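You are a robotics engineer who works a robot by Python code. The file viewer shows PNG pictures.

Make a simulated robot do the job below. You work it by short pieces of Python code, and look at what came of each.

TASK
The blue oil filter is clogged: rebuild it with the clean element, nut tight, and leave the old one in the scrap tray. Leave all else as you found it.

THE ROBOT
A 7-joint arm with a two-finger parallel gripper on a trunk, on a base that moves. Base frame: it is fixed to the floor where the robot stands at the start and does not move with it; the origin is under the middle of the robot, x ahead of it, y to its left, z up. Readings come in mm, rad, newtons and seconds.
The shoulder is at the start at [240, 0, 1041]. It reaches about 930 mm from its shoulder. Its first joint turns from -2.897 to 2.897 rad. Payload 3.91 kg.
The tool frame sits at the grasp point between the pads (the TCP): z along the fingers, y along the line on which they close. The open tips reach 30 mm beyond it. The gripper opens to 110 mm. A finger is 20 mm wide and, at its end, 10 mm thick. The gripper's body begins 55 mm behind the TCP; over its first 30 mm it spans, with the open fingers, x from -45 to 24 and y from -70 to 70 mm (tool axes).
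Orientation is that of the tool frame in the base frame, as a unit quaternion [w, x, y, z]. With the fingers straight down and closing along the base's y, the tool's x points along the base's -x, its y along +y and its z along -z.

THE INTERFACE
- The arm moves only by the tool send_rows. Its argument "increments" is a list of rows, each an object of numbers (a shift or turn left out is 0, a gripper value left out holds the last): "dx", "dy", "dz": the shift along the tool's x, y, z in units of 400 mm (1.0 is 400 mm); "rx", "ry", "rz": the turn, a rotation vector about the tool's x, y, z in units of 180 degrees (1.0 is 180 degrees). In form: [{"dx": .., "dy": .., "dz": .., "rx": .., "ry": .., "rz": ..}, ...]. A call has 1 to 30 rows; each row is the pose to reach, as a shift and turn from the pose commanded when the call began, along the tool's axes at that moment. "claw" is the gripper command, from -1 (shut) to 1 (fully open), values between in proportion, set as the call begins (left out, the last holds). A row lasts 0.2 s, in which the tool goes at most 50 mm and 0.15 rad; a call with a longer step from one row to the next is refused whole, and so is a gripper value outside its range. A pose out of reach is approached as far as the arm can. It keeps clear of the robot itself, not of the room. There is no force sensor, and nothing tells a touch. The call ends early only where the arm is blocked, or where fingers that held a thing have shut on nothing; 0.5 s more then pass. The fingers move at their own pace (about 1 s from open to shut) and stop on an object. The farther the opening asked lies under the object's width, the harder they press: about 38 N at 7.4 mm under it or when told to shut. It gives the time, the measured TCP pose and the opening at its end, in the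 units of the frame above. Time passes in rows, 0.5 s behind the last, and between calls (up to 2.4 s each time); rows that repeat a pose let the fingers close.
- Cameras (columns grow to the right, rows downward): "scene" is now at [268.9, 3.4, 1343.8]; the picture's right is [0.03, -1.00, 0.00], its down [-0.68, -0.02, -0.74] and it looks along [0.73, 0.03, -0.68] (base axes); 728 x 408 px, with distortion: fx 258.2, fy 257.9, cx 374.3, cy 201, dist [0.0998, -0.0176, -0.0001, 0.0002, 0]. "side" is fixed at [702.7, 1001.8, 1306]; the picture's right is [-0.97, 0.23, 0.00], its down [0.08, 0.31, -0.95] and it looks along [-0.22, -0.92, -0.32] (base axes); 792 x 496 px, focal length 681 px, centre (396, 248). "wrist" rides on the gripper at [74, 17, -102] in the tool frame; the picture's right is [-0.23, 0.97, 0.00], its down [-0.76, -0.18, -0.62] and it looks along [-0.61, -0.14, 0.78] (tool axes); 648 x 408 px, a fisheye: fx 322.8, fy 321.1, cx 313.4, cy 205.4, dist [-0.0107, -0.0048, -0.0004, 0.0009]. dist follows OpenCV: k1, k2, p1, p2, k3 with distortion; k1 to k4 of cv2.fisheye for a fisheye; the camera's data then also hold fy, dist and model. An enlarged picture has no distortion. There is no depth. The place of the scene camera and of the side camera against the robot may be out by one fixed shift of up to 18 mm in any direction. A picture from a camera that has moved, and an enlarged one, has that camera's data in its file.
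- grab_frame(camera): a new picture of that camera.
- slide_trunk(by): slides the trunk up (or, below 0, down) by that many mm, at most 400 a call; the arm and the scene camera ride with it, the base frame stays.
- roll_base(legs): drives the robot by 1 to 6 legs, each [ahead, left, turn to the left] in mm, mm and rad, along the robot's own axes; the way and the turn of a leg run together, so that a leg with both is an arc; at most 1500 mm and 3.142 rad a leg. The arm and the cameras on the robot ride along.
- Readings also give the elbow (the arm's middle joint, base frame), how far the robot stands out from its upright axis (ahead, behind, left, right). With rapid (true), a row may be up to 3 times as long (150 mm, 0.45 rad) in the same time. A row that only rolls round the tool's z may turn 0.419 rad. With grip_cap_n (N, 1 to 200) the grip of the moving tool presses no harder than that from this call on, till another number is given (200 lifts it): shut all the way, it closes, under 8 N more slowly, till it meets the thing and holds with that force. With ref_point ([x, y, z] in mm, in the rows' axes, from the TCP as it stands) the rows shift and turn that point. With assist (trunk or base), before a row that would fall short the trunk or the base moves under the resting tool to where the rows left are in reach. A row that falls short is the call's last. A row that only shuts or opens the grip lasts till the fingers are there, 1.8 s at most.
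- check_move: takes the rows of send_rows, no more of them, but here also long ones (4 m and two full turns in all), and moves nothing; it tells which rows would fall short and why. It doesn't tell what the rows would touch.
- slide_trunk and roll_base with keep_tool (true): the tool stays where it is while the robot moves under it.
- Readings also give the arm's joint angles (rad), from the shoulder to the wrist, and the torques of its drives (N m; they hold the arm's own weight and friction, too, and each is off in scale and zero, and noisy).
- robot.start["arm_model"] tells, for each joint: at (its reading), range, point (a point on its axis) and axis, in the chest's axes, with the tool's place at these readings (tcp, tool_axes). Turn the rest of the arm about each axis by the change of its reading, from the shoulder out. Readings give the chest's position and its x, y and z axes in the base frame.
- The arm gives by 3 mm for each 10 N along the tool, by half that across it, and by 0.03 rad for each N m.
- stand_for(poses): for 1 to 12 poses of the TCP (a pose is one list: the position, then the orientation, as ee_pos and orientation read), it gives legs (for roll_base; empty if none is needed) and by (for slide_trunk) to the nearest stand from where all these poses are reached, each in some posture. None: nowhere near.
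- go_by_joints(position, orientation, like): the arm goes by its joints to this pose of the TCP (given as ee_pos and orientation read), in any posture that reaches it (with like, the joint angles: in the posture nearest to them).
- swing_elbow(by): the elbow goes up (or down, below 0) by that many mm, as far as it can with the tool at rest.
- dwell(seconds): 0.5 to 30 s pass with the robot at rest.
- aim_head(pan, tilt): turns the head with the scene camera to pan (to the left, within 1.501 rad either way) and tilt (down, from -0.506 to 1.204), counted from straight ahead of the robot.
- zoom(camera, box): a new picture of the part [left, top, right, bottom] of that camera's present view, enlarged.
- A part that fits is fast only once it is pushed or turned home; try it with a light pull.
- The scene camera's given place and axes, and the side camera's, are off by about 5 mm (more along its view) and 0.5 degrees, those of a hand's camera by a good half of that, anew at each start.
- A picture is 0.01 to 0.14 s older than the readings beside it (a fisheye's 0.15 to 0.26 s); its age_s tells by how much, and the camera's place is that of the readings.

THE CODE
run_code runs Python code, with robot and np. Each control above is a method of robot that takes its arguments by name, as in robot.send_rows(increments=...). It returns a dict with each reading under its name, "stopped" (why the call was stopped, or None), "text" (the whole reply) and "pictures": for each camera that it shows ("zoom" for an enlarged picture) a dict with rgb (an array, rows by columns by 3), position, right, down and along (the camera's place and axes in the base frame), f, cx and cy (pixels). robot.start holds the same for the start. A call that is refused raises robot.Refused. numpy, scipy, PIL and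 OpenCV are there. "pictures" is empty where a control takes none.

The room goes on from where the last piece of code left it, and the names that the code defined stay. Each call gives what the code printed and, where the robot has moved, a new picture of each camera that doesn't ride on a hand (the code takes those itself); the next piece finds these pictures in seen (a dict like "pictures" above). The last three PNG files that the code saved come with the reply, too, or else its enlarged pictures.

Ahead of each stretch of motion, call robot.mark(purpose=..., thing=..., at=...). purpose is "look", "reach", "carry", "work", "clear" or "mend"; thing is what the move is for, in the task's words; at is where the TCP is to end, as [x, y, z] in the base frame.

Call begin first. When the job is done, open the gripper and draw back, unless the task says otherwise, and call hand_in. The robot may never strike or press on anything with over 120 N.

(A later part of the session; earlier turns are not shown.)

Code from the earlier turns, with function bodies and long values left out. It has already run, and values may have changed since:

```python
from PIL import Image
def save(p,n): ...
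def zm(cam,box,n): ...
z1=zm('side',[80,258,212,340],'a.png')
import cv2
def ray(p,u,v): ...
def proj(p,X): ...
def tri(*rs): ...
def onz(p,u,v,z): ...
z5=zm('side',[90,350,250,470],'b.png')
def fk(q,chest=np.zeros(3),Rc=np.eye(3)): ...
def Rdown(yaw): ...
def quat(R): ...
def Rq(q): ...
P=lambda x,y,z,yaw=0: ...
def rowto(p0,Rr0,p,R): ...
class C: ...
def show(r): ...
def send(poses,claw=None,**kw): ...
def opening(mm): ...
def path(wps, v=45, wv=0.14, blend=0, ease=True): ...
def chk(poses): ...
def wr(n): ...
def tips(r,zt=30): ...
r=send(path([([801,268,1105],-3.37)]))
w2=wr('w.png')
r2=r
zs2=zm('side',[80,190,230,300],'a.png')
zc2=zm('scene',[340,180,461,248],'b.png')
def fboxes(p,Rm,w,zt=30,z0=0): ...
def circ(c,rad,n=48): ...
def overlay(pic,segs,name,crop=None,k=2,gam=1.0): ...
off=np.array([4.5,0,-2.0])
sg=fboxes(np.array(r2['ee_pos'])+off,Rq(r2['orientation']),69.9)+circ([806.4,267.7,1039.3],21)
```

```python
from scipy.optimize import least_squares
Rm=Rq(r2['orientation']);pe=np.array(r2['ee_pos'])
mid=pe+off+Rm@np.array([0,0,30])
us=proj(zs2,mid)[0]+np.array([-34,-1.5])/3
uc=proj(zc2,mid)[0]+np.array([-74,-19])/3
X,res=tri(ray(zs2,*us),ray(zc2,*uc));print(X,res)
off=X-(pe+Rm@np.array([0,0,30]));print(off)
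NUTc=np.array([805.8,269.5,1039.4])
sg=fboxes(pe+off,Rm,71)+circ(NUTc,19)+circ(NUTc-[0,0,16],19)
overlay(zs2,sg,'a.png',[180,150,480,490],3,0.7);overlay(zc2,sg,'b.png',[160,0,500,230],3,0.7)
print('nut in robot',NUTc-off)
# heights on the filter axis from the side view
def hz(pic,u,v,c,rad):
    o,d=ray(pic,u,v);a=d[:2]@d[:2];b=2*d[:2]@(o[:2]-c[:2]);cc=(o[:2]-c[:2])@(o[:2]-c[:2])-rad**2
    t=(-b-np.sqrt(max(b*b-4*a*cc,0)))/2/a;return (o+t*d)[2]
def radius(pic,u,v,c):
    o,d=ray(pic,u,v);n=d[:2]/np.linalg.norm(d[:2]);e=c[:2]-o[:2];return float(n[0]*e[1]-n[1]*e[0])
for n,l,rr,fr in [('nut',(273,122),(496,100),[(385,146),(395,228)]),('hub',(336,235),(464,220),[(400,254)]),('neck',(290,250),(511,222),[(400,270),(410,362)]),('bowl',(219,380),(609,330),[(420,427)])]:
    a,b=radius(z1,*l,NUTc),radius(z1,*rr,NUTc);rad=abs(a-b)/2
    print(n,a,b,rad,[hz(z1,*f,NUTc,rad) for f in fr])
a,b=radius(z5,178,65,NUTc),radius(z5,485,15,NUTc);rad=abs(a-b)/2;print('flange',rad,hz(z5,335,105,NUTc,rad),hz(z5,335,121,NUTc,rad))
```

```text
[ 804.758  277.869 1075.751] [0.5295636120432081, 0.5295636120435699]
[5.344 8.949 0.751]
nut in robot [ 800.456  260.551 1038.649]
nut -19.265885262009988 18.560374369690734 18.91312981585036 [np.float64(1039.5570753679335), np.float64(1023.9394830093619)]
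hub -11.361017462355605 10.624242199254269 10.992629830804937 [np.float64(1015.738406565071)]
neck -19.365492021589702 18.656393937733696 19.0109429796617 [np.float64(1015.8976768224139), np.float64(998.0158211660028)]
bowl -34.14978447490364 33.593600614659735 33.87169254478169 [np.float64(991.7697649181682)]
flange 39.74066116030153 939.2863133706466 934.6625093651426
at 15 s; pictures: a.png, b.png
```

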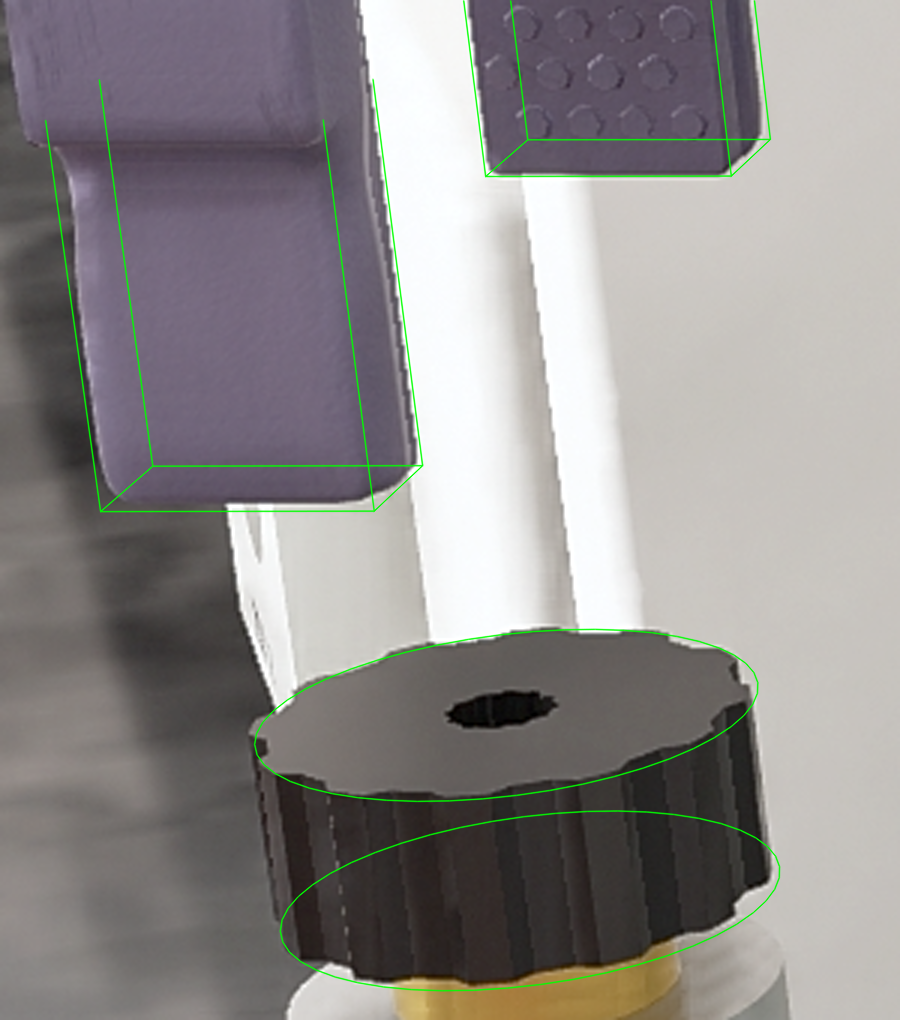

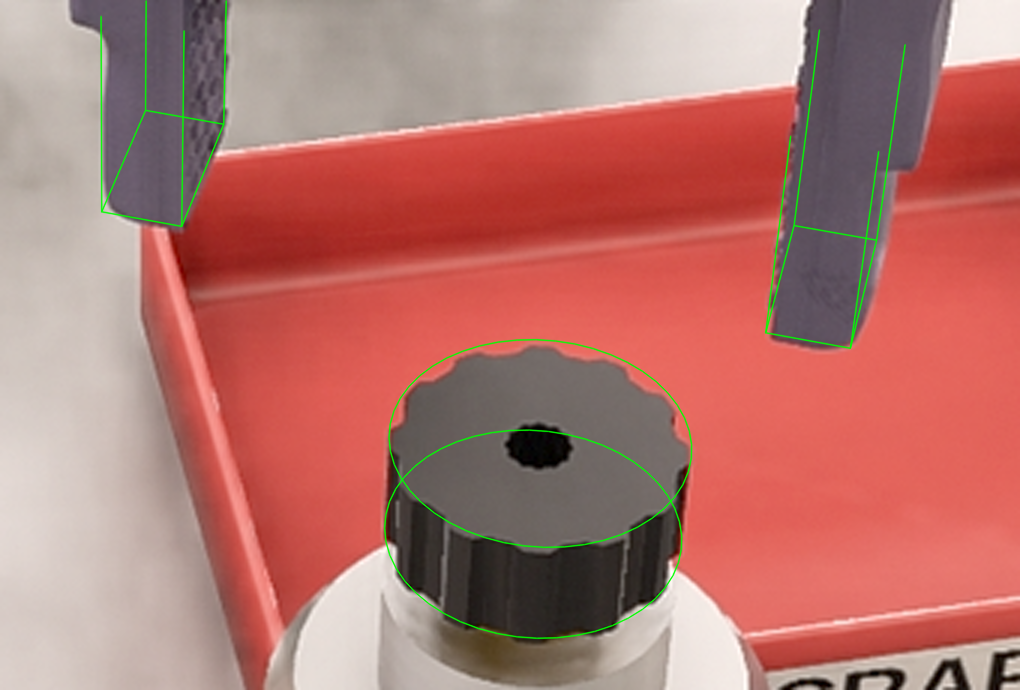

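```python
def ridge(pic,uvs,c):
    a=[np.arctan2(*(onz(pic,u,v,c[2])-c)[[1,0]]) for u,v in uvs]
    return np.degrees(a)%30
print(ridge(zc2,[(160+u/3,v/3) for u,v in [(538,346),(690,457),(388,441),(537,554),(460,532),(618,540),(607,361),(472,354)]],onz(zc2,339.5,148.5,1039.4)))
print([ (y,round((np.degrees(y)+90)%30,1)) for y in (-5.2,-5.1,-5.0,-4.95,-4.9)])
AX=np.array([802.0,259.8])
ps=path([([*AX,1080],-4.97)],wv=0.4)
print(len(ps),chk(ps))
```

```text
[28.677 25.68  29.523 27.937 27.554 29.36   0.232 25.685]
[(-5.2, np.float64(2.1)), (-5.1, np.float64(7.8)), (-5.0, np.float64(13.5)), (-4.95, np.float64(16.4)), (-4.9, np.float64(19.3))]
5 every row is in reach
at 15 s; pictures: scene, side
```

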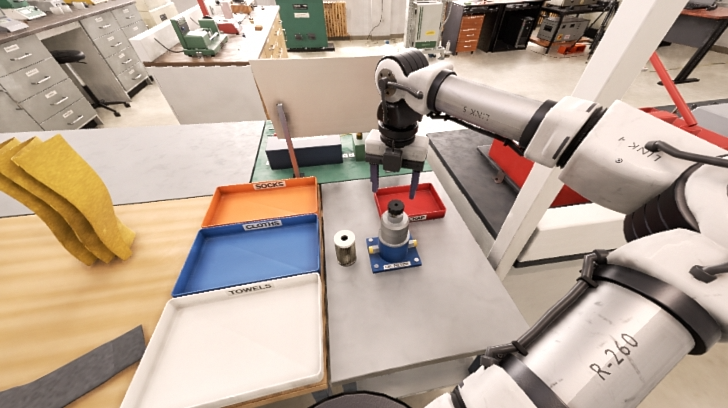

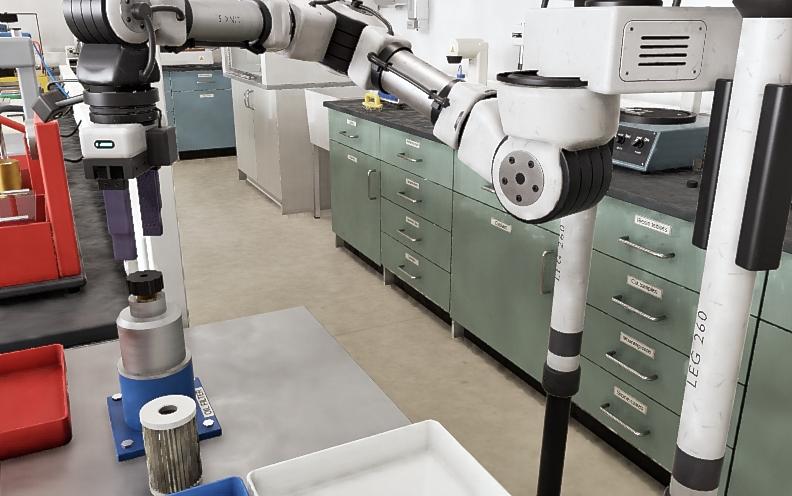

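```python
robot.mark(purpose='reach',thing='nut of the blue oil filter',at=[*AX,1051])
try:
    r=send(path([([*AX,1080],-4.3),([*AX,1051],-5.0)],wv=0.38,blend=10),claw=opening(56))
except robot.Refused as e:
    print('refused',e)
    r=send(path([([*AX,1080],-4.3),([*AX,1051],-5.0)],blend=10),claw=opening(56))
r3=r;w3=wr('w.png')
def views(sb=[80,235,212,317],cb=[340,180,461,248]):
    return robot.zoom(camera='side',box=sb)['pictures']['zoom'],robot.zoom(camera='scene',box=cb)['pictures']['zoom']
zs3,zc3=views()
sg=fboxes(np.array(r['ee_pos'])+off,Rq(r['orientation']),r['gripper_width']+1)+circ(NUTc,19)
overlay(zs3,sg,'a.png',[130,100,650,470],2,0.7);overlay(zc3,sg,'b.png',[170,30,510,280],3,0.7)
```

```text
refused row 1 steps farther than a row can; nothing moved
t 17.7 stopped None ee [801.6, 261.1, 1051.7] err [-0.4  1.3  0.7] rot err [ 0.004 -0.005 -0.001] yaw -5.0 w 55.9
   q [1.1, 1.897, -1.489, 1.932, -1.237, 1.524, 2.698] tau [0.21, 10.45, 7.33, -1.57, -0.02, -0.08, 0.02] elbow [536.9, 10.8, 1259.3]
at 18 s; pictures: scene, side, w.png, a.png, b.png
```

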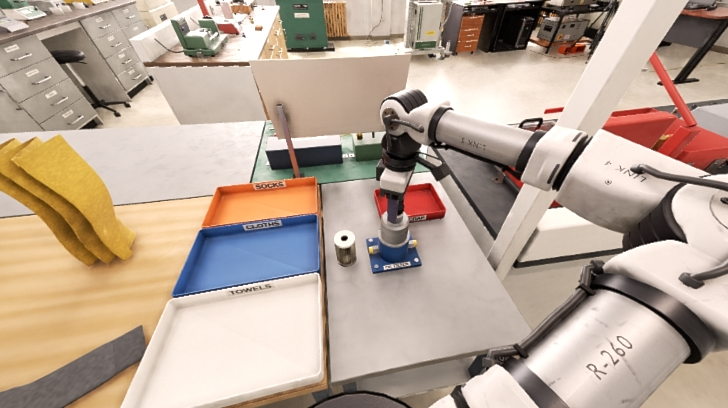

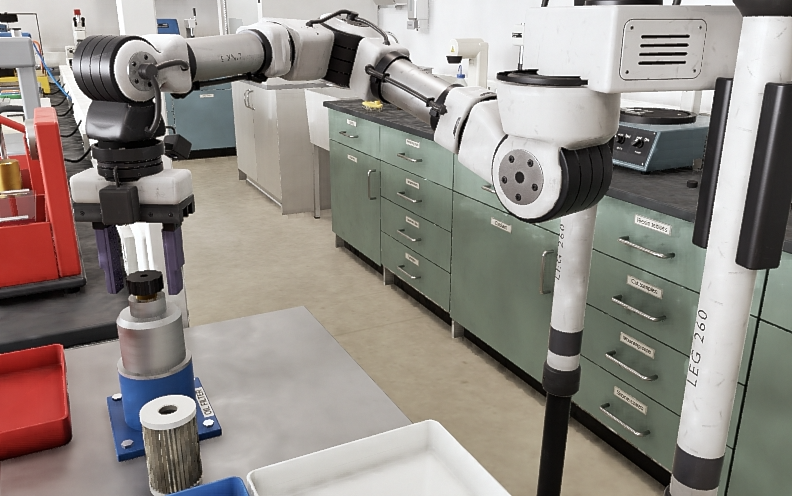

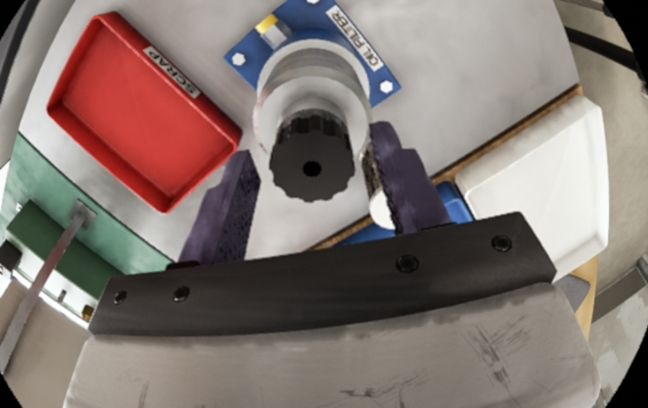

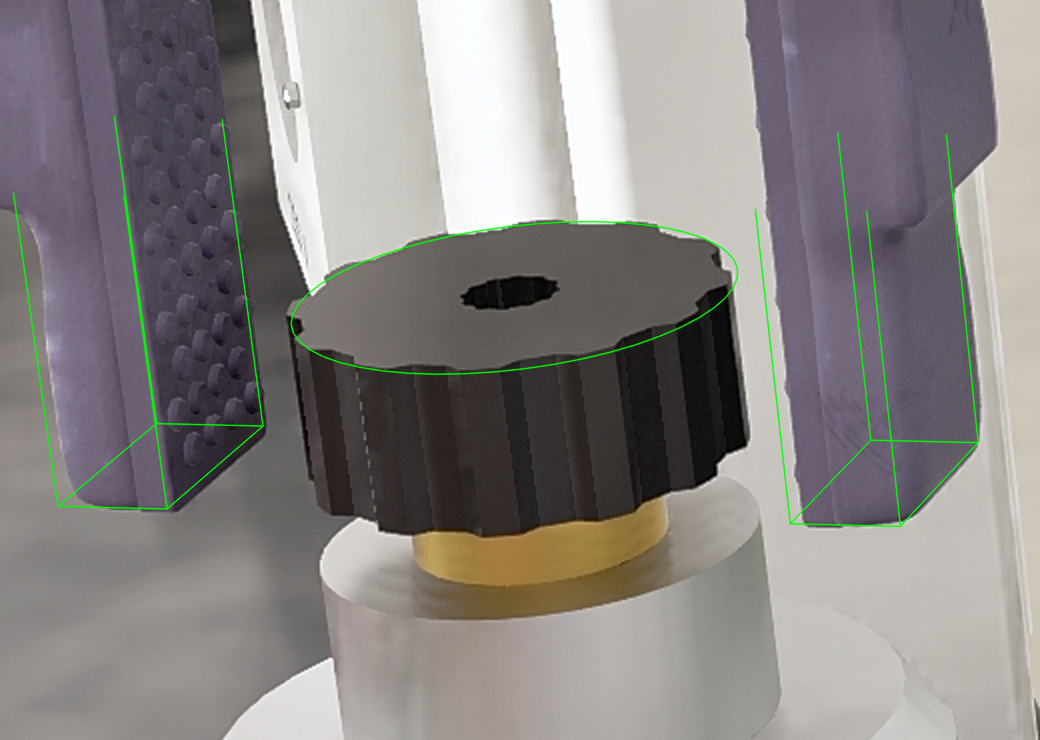

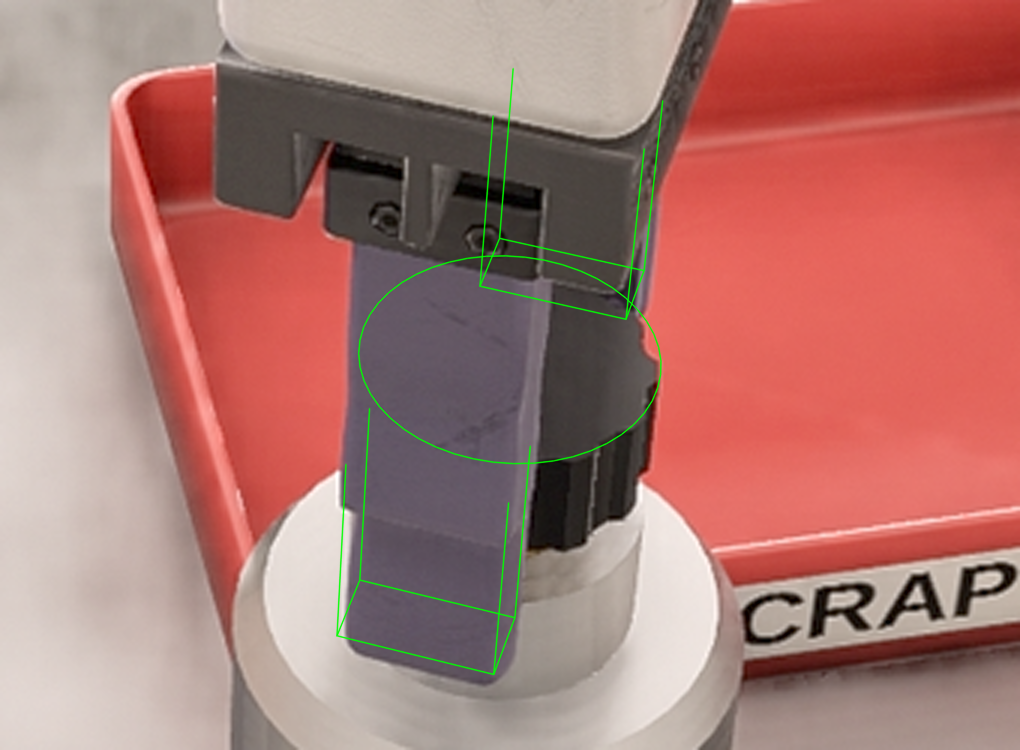

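```python
AX=np.array([801.7,260.0])
robot.mark(purpose='work',thing='nut of the blue oil filter: unscrew',at=[*AX,1053])
r=send([([*AX,1051],-5.0)],claw=-1)
def wz(n=None,box=[235,110,395,220]):
    z=robot.zoom(camera='wrist',box=box)['pictures']['zoom']
    if n: Image.fromarray((255*(z['rgb']/255.)**0.6).astype(np.uint8)).save(n)
    return z
wa=wz('a.png')
r=send(path([([*AX,1051.3],-4.2)],wv=0.14))
wb=wz('b.png')
zs4,zc4=views();overlay(zs4,circ(NUTc,19),'c.png',[130,100,650,470],2,0.7)
```

```text
t 19.0 stopped None ee [800.8, 261.1, 1050.6] err [-0.9  1.1 -0.4] rot err [ 0.004 -0.005 -0.001] yaw -5.0 w 36.7
   q [1.098, 1.897, -1.489, 1.932, -1.237, 1.524, 2.7] tau [0.57, 10.23, 7.23, -1.72, -0.14, -0.17, 0.1] elbow [534.3, 14.3, 1261.6]
t 21.4 stopped None ee [800.6, 261.0, 1050.8] err [-1.1  1.  -0.5] rot err [ 0.007  0.    -0.002] yaw -4.2 w 36.7
   q [1.089, 1.819, -1.435, 1.929, -1.286, 1.602, 1.923] tau [0.72, 11.7, 9.25, -2.09, -0.14, -0.27, 0.1] elbow [542.2, 10.4, 1234.0]
at 21 s; pictures: scene, side, a.png, b.png, c.png
```

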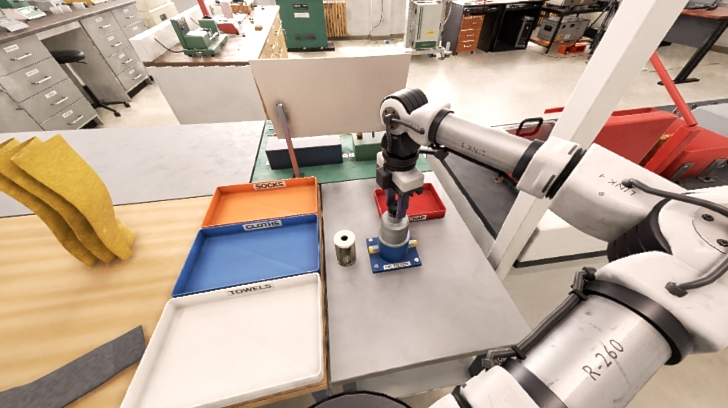

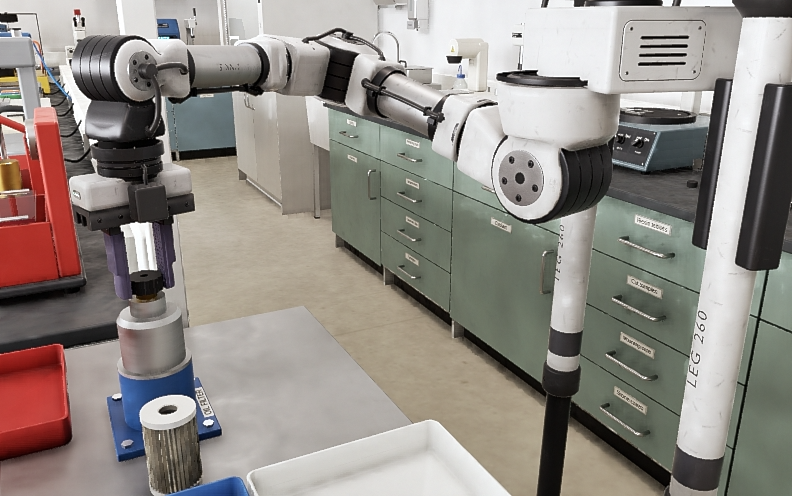

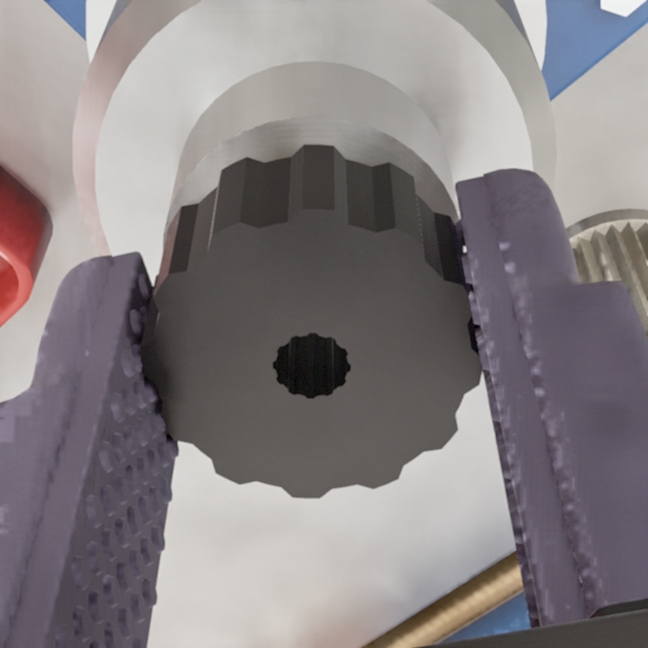

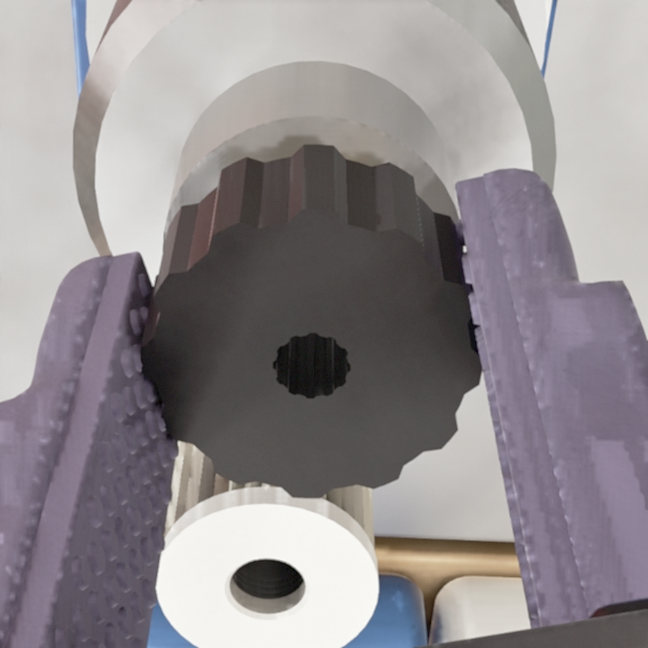

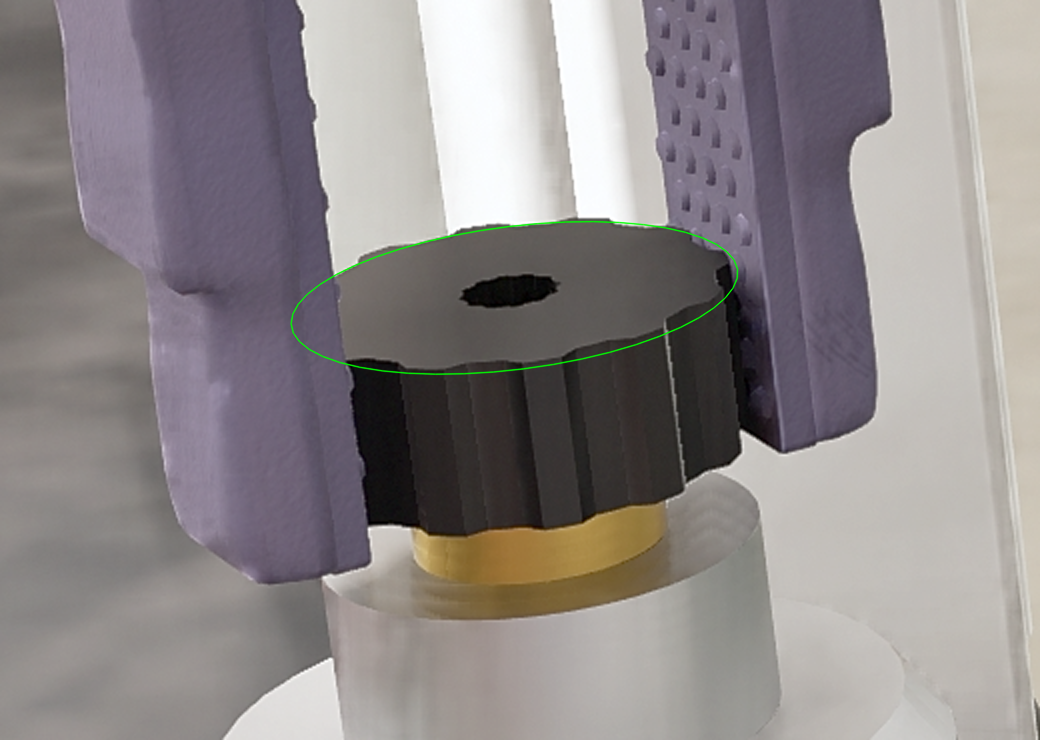

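```python
def roll(y1,z=None,wv=0.4,claw=None,**kw):
    sgn=np.sign(y1-C.yaw);p=C.p.copy()
    if z is not None:p[2]=z
    ya=C.yaw+sgn*0.14;yb=y1-sgn*0.14
    n=int(np.ceil(abs(yb-ya)/wv))
    return send([(p,float(y)) for y in np.linspace(ya,yb,n+1)]+[(p,y1)],claw=claw,**kw)
r=roll(0.58,z=1053.5)
wb=wz('b.png')
zs4,zc4=views();overlay(zs4,circ(NUTc,19)+circ(NUTc-[0,0,23.6],11),'c.png',[130,100,650,470],2,0.7)
```

```text
t 24.6 stopped None ee [802.5, 261.4, 1052.3] err [ 0.8  1.4 -1.2] rot err [ 0.001 -0.004 -0.002] yaw 0.58 w 36.6
   q [1.059, 1.676, -1.333, 1.93, -1.389, 1.751, -2.82] tau [-1.69, 12.02, 10.15, -0.62, 0.62, -0.39, -0.02] elbow [553.1, 8.1, 1185.6]
at 25 s; pictures: scene, side, b.png, c.png
```

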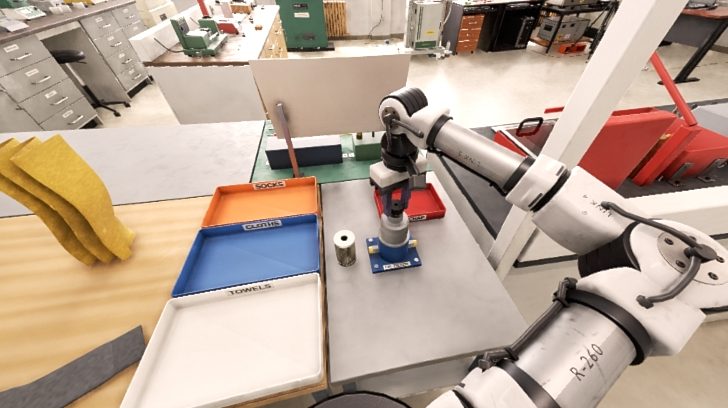

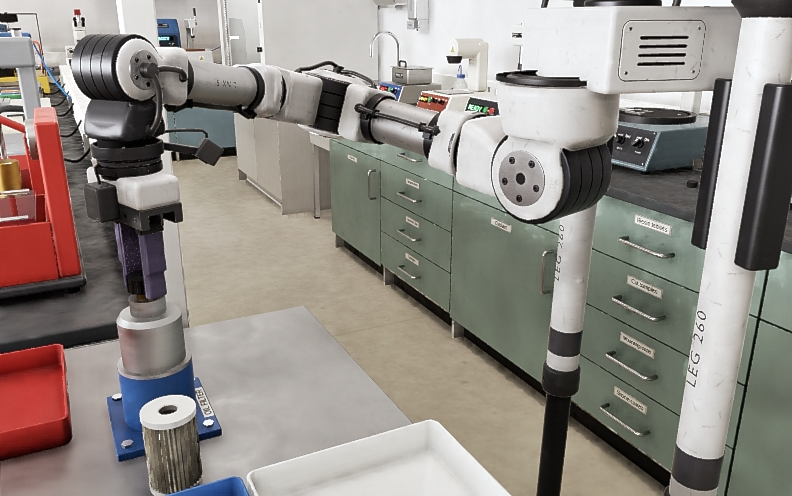

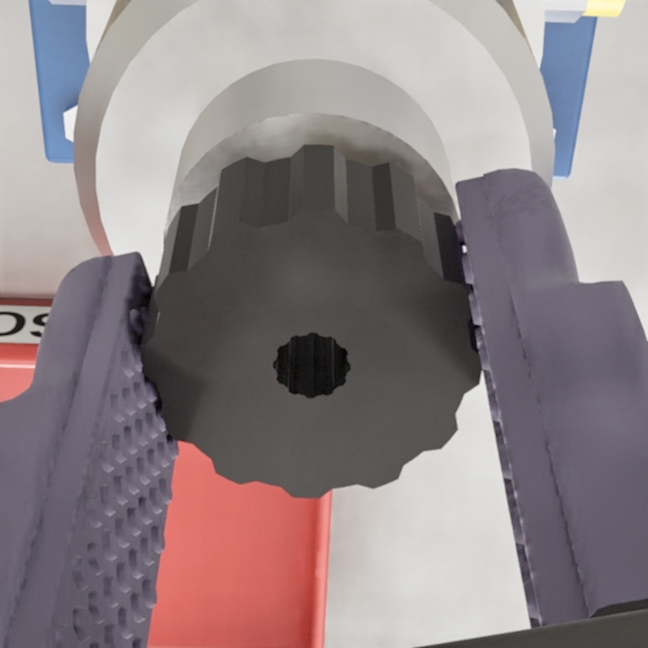

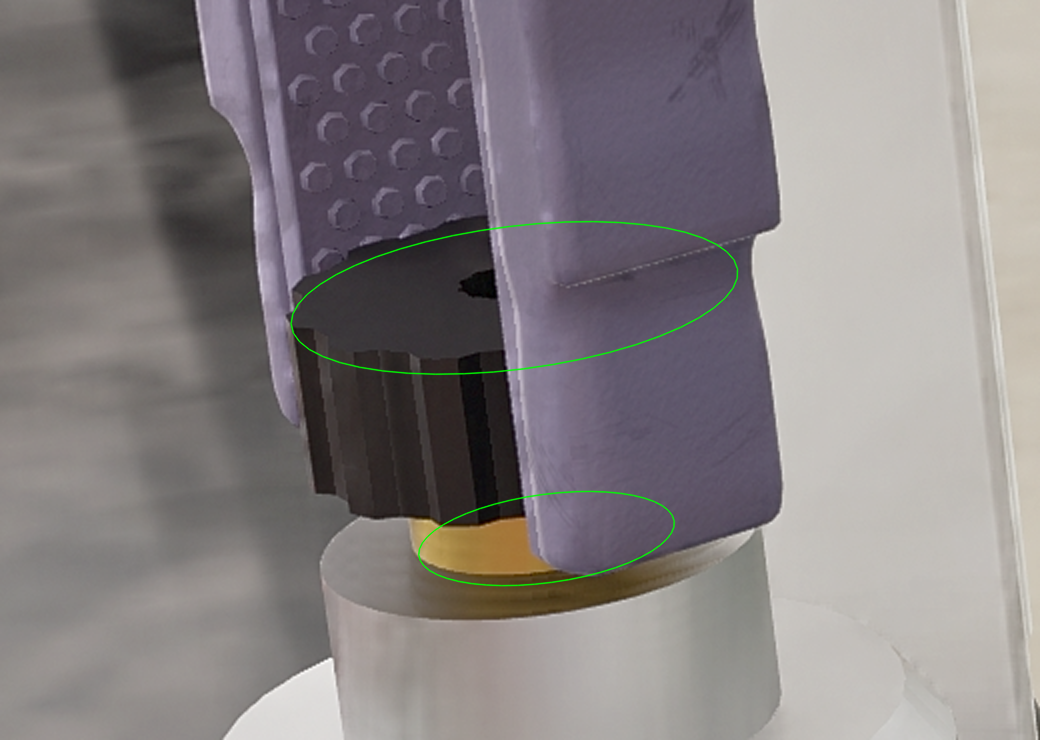

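```python
TURN=5.58
def unscrew(y0=-5.18,y1=0.58):
    global TURN
    zg=1051+TURN/2/np.pi*1.25
    send([(C.p,C.yaw)],claw=opening(50))
    roll(y0,z=zg)
    send([(C.p,C.yaw)],claw=-1)
    r=roll(y1,z=zg+2.8);TURN+=y1-y0
    wz('b.png')
    zs,zc=views();h=TURN/2/np.pi*1.25
    overlay(zs,circ(NUTc+[0,0,h],19)+circ(NUTc-[0,0,23.6-h],11),'c.png',[130,100,650,470],2,0.7)
    print('turns',TURN/2/np.pi)
unscrew()
```

```text
t 26.0 stopped None ee [799.9, 261.9, 1053.9] err [-1.8  1.9  0.4] rot err [ 0.001 -0.002  0.   ] yaw 0.58 w 50.7
   q [1.058, 1.677, -1.333, 1.929, -1.388, 1.752, -2.82] tau [0.24, 10.62, 6.89, -0.45, -0.1, -0.07, 0.04] elbow [553.1, 8.1, 1185.6]
t 29.6 stopped None ee [802.3, 260.0, 1053.2] err [0.6  0.   1.09] rot err [-0.001 -0.006 -0.002] yaw -5.18 w 50.7
   q [1.103, 1.976, -1.534, 1.932, -1.183, 1.461, 2.855] tau [0.56, 10.42, 7.1, -1.74, 0.04, -0.1, 0.06] elbow [531.3, 24.1, 1281.6]
t 30.6 stopped None ee [802.7, 260.2, 1053.2] err [1.   0.2  1.09] rot err [ 0.003 -0.005 -0.002] yaw -5.18 w 36.6
   q [1.101, 1.974, -1.534, 1.929, -1.18, 1.461, 2.854] tau [0.17, 10.39, 6.52, -2.38, -0.04, 0.19, 0.07] elbow [529.7, 23.4, 1283.1]
t 34.2 stopped None ee [801.4, 261.2, 1054.3] err [-0.3   1.2  -0.61] rot err [ 0.     0.    -0.002] yaw 0.58 w 36.6
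   q [1.063, 1.707, -1.353, 1.925, -1.367, 1.726, -2.827] tau [-0.02, 11.29, 8.63, -1.39, -0.2, -0.1, -0.03] elbow [549.6, 4.7, 1195.7]
turns 1.8048170546620932
at 34 s; pictures: scene, side, b.png, c.png
```

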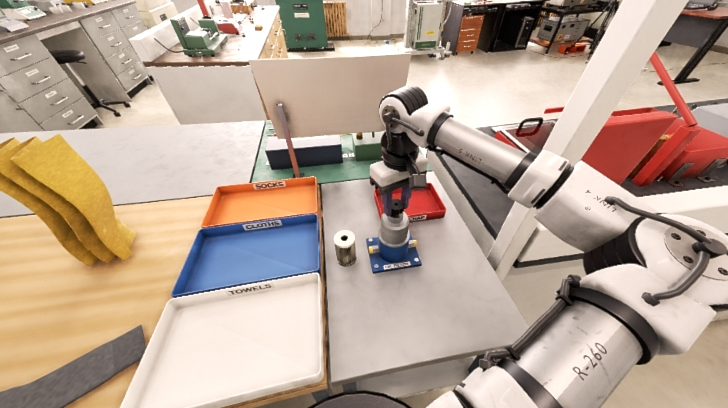

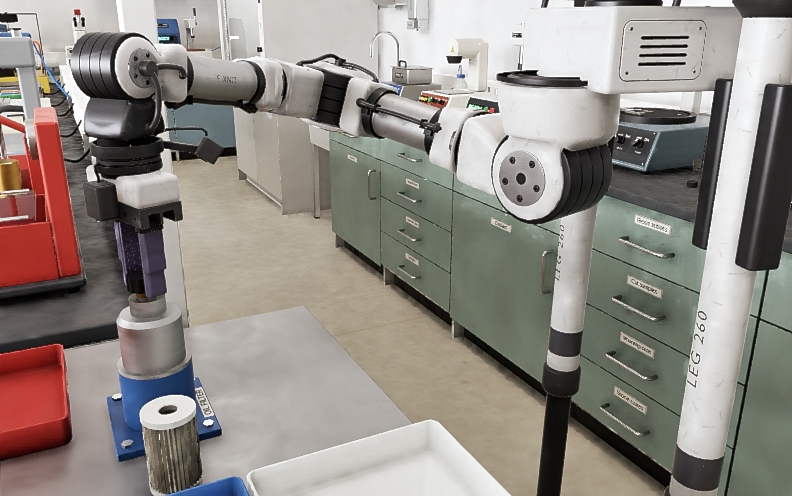

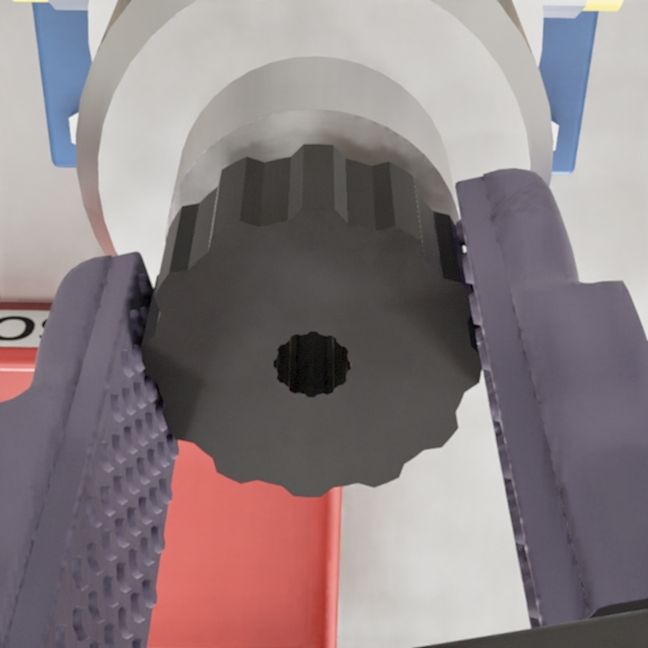

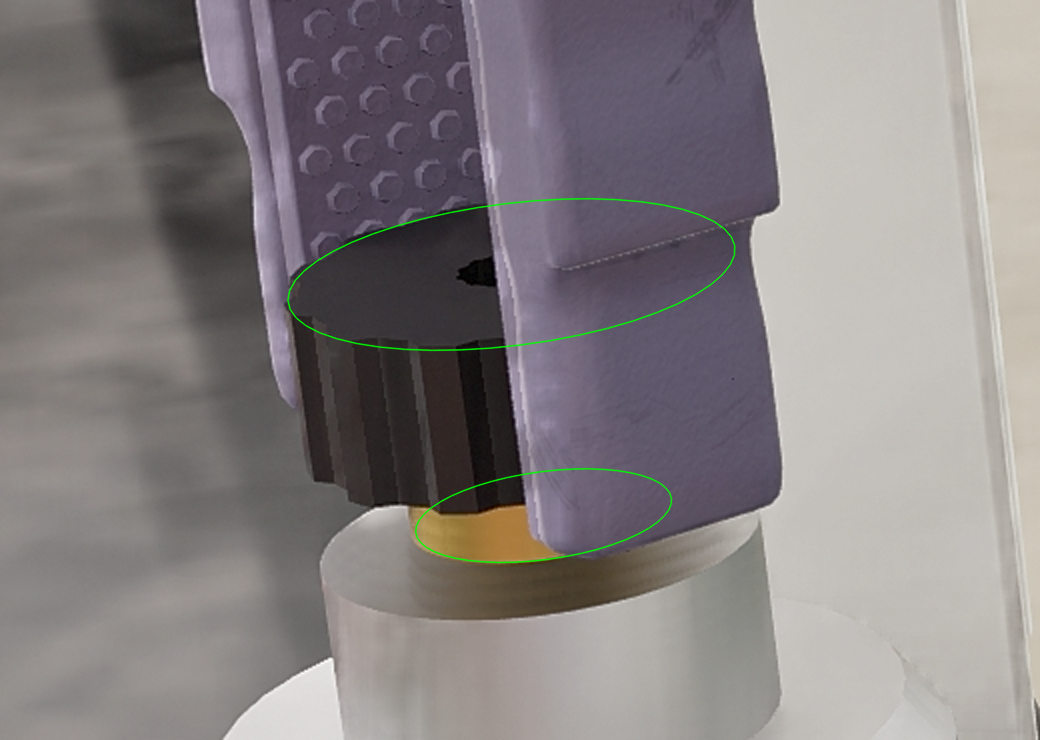

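```python
unscrew()
```

```text
t 34.9 stopped None ee [802.4, 260.6, 1055.5] err [0.7  0.6  0.59] rot err [ 0.     0.    -0.002] yaw 0.58 w 50.0
   q [1.063, 1.707, -1.351, 1.923, -1.365, 1.728, -2.827] tau [0.27, 11.19, 7.33, -1.0, -0.01, -0.06, 0.04] elbow [555.2, 5.7, 1194.8]
t 38.6 stopped None ee [801.4, 260.2, 1054.7] err [-0.3    0.2    1.444] rot err [ 0.001 -0.006 -0.005] yaw -5.18 w 50.0
   q [1.103, 1.962, -1.522, 1.929, -1.19, 1.475, 2.862] tau [-0.62, 10.36, 6.99, -1.71, 0.06, -0.09, 0.08] elbow [531.3, 19.0, 1280.3]
t 39.7 stopped None ee [801.1, 260.5, 1054.5] err [-0.6    0.5    1.244] rot err [ 0.002 -0.003  0.002] yaw -5.18 w 36.6
   q [1.103, 1.962, -1.522, 1.929, -1.19, 1.475, 2.855] tau [0.31, 10.21, 6.91, -1.51, -0.05, -0.04, 0.05] elbow [531.3, 19.0, 1280.3]
t 43.3 stopped None ee [802.5, 260.5, 1055.4] err [ 0.8    0.5   -0.656] rot err [-0.001 -0.002 -0.002] yaw 0.58 w 36.5
   q [1.061, 1.693, -1.34, 1.927, -1.375, 1.742, -2.824] tau [0.01, 12.01, 8.9, -0.79, -0.46, -0.12, -0.01] elbow [552.9, 5.5, 1191.7]
turns 2.7215495268714105
at 43 s; pictures: scene, side, b.png, c.png
```

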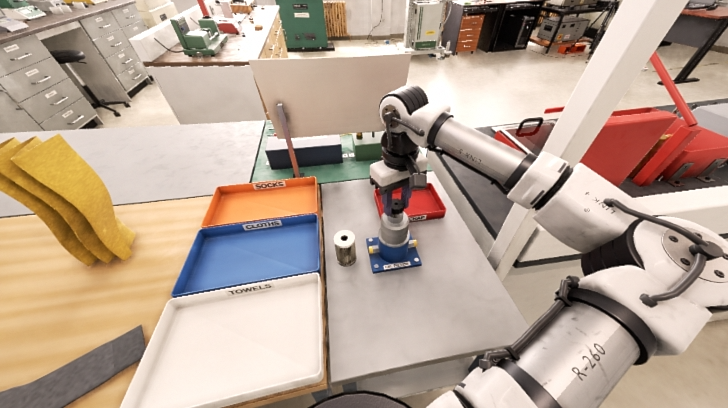

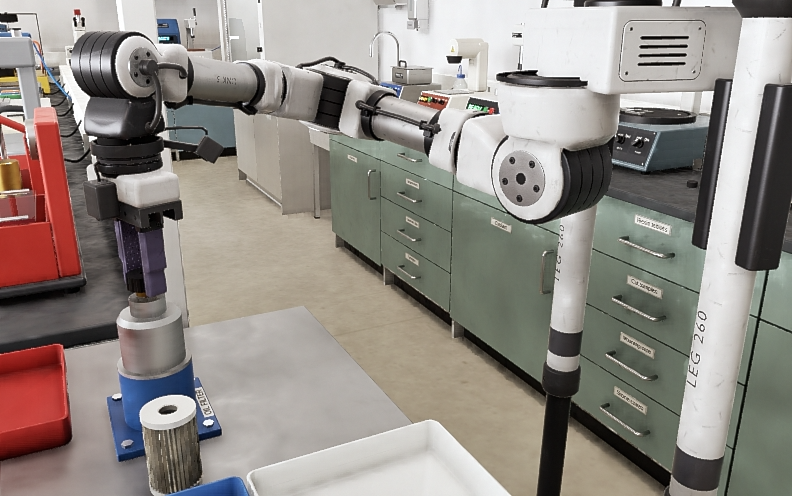

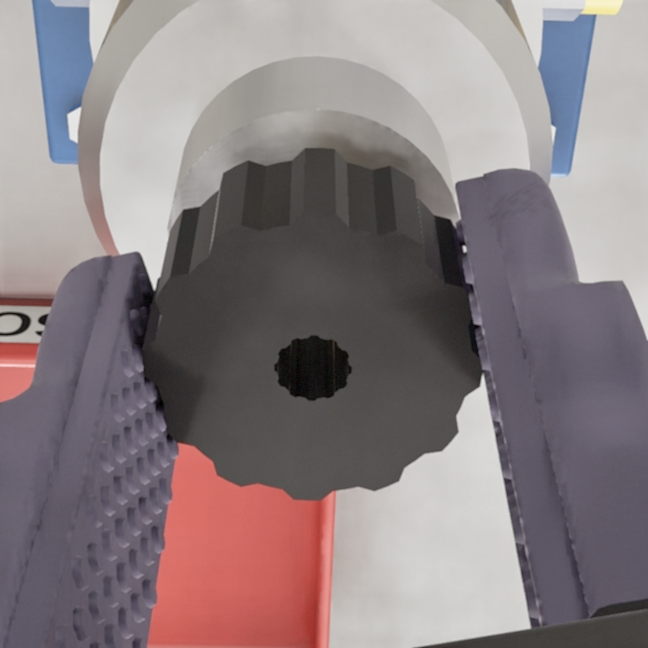

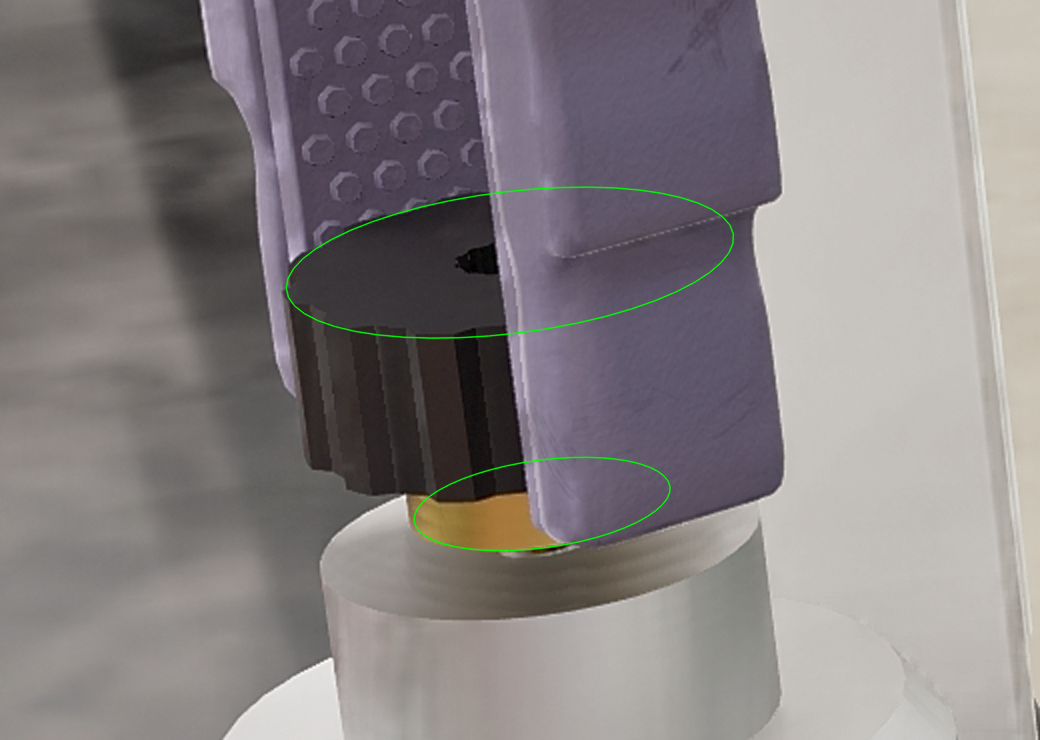

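```python
unscrew()
```

```text
t 44.0 stopped None ee [801.3, 261.1, 1057.6] err [-0.4    1.1    1.544] rot err [ 0.001 -0.004 -0.002] yaw 0.58 w 50.8
   q [1.061, 1.696, -1.337, 1.923, -1.372, 1.744, -2.824] tau [0.15, 10.66, 7.0, -0.61, 0.03, -0.05, 0.02] elbow [551.3, 6.1, 1190.9]
t 47.7 stopped None ee [800.6, 260.7, 1055.4] err [-1.1    0.7    0.998] rot err [ 0.001 -0.006 -0.009] yaw -5.18 w 50.8
   q [1.101, 1.943, -1.506, 1.929, -1.204, 1.496, 2.871] tau [-0.1, 10.33, 7.01, -1.82, -0.11, 0.07, 0.02] elbow [530.5, 17.6, 1272.4]
t 48.7 stopped None ee [802.0, 261.0, 1054.5] err [0.3   1.    0.098] rot err [-0.001 -0.006 -0.002] yaw -5.18 w 36.8
   q [1.101, 1.943, -1.506, 1.929, -1.204, 1.496, 2.868] tau [0.36, 10.4, 6.81, -1.63, -0.04, -0.11, 0.05] elbow [530.5, 17.6, 1272.4]
t 52.3 stopped None ee [801.8, 261.2, 1057.1] err [ 0.1    1.2   -0.102] rot err [ 0.     0.    -0.002] yaw 0.58 w 36.7
   q [1.056, 1.676, -1.325, 1.923, -1.386, 1.763, -2.822] tau [-0.3, 11.41, 8.45, -1.32, -0.2, -0.1, -0.01] elbow [556.3, 6.1, 1187.3]
turns 3.6382819990807276
at 52 s; pictures: scene, side, b.png, c.png
```

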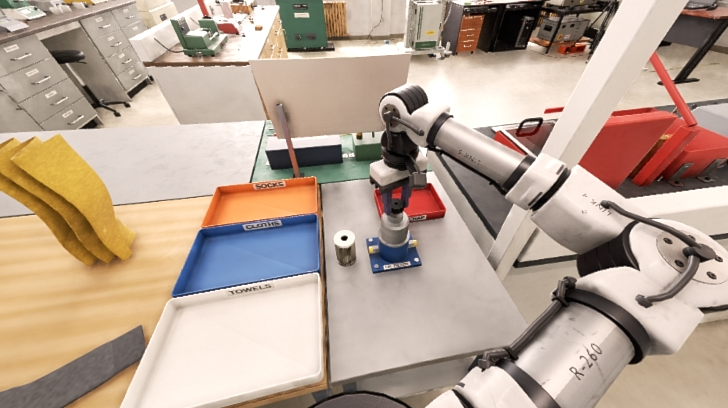

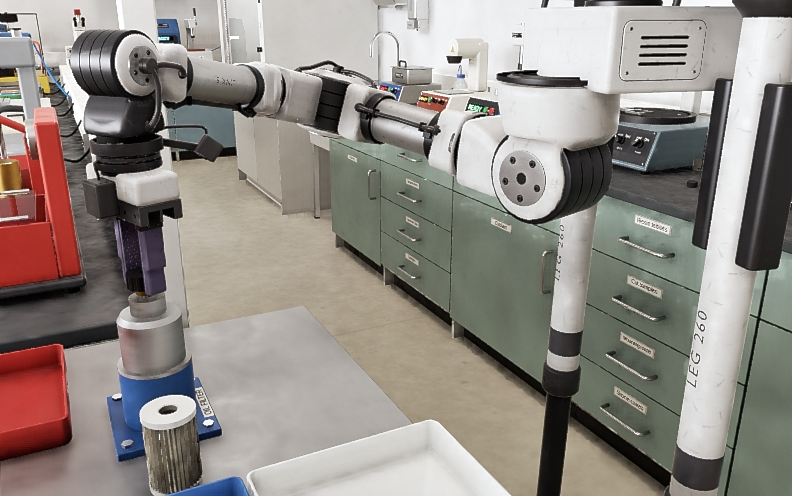

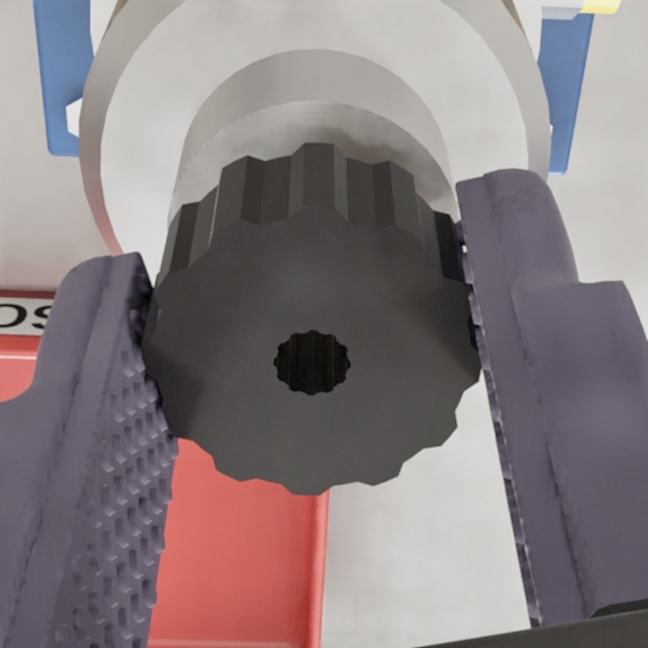

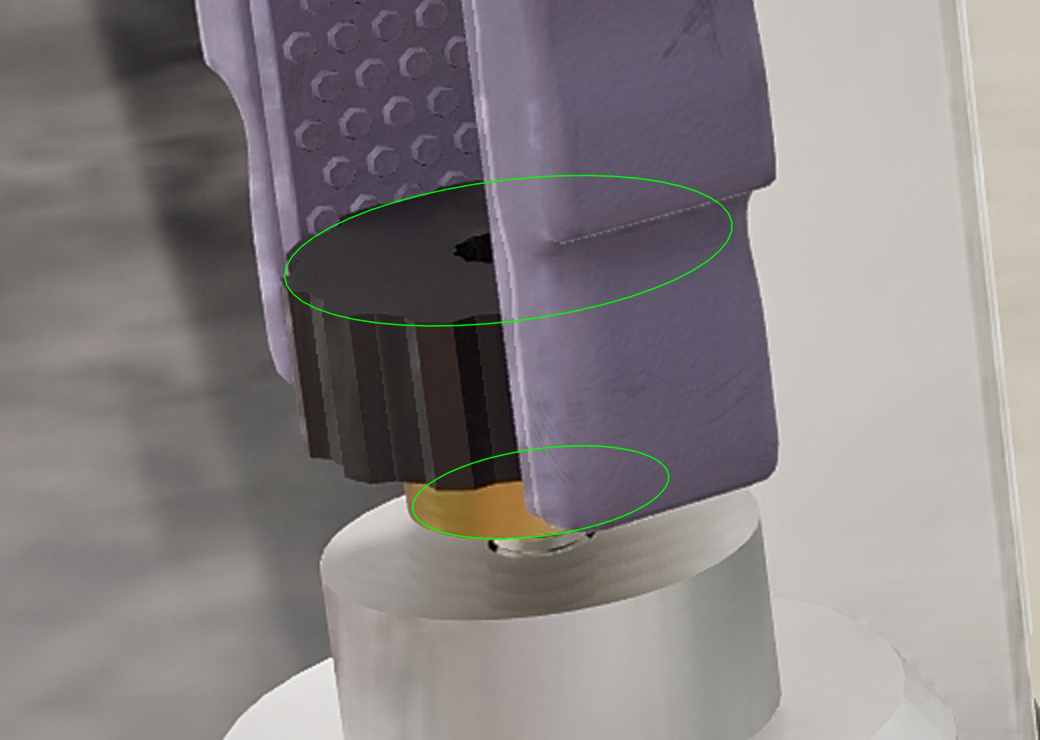

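```python
unscrew()
```

```text
t 53.0 stopped None ee [801.5, 260.3, 1058.5] err [-0.2    0.3    1.298] rot err [ 0.     0.    -0.002] yaw 0.58 w 49.3
   q [1.054, 1.677, -1.325, 1.922, -1.384, 1.765, -2.822] tau [0.31, 11.36, 7.26, -0.77, -0.05, -0.1, 0.04] elbow [556.3, 6.1, 1187.3]
t 56.7 stopped None ee [803.2, 260.7, 1055.6] err [1.5   0.7   0.052] rot err [-0.001 -0.006 -0.005] yaw -5.18 w 49.3
   q [1.101, 1.976, -1.525, 1.925, -1.18, 1.468, 2.857] tau [1.13, 10.46, 7.08, -1.77, -0.02, 0.03, 0.0] elbow [527.2, 22.0, 1283.7]
t 57.8 stopped None ee [801.0, 261.0, 1056.4] err [-0.7    1.     0.852] rot err [-0.001 -0.006 -0.005] yaw -5.18 w 37.1
   q [1.101, 1.976, -1.527, 1.925, -1.178, 1.47, 2.857] tau [-0.07, 10.25, 7.06, -2.87, -0.49, -0.34, -0.04] elbow [527.2, 22.0, 1283.7]
t 61.4 stopped None ee [801.4, 260.4, 1060.4] err [-0.3    0.4    2.052] rot err [ 0.007 -0.002  0.   ] yaw 0.58 w 37.1
   q [1.061, 1.695, -1.333, 1.922, -1.368, 1.744, -2.829] tau [-0.17, 10.75, 7.33, -0.85, -0.15, 0.0, 0.14] elbow [553.0, 7.5, 1194.6]
turns 4.555014471290044
at 61 s; pictures: scene, side, b.png, c.png
```

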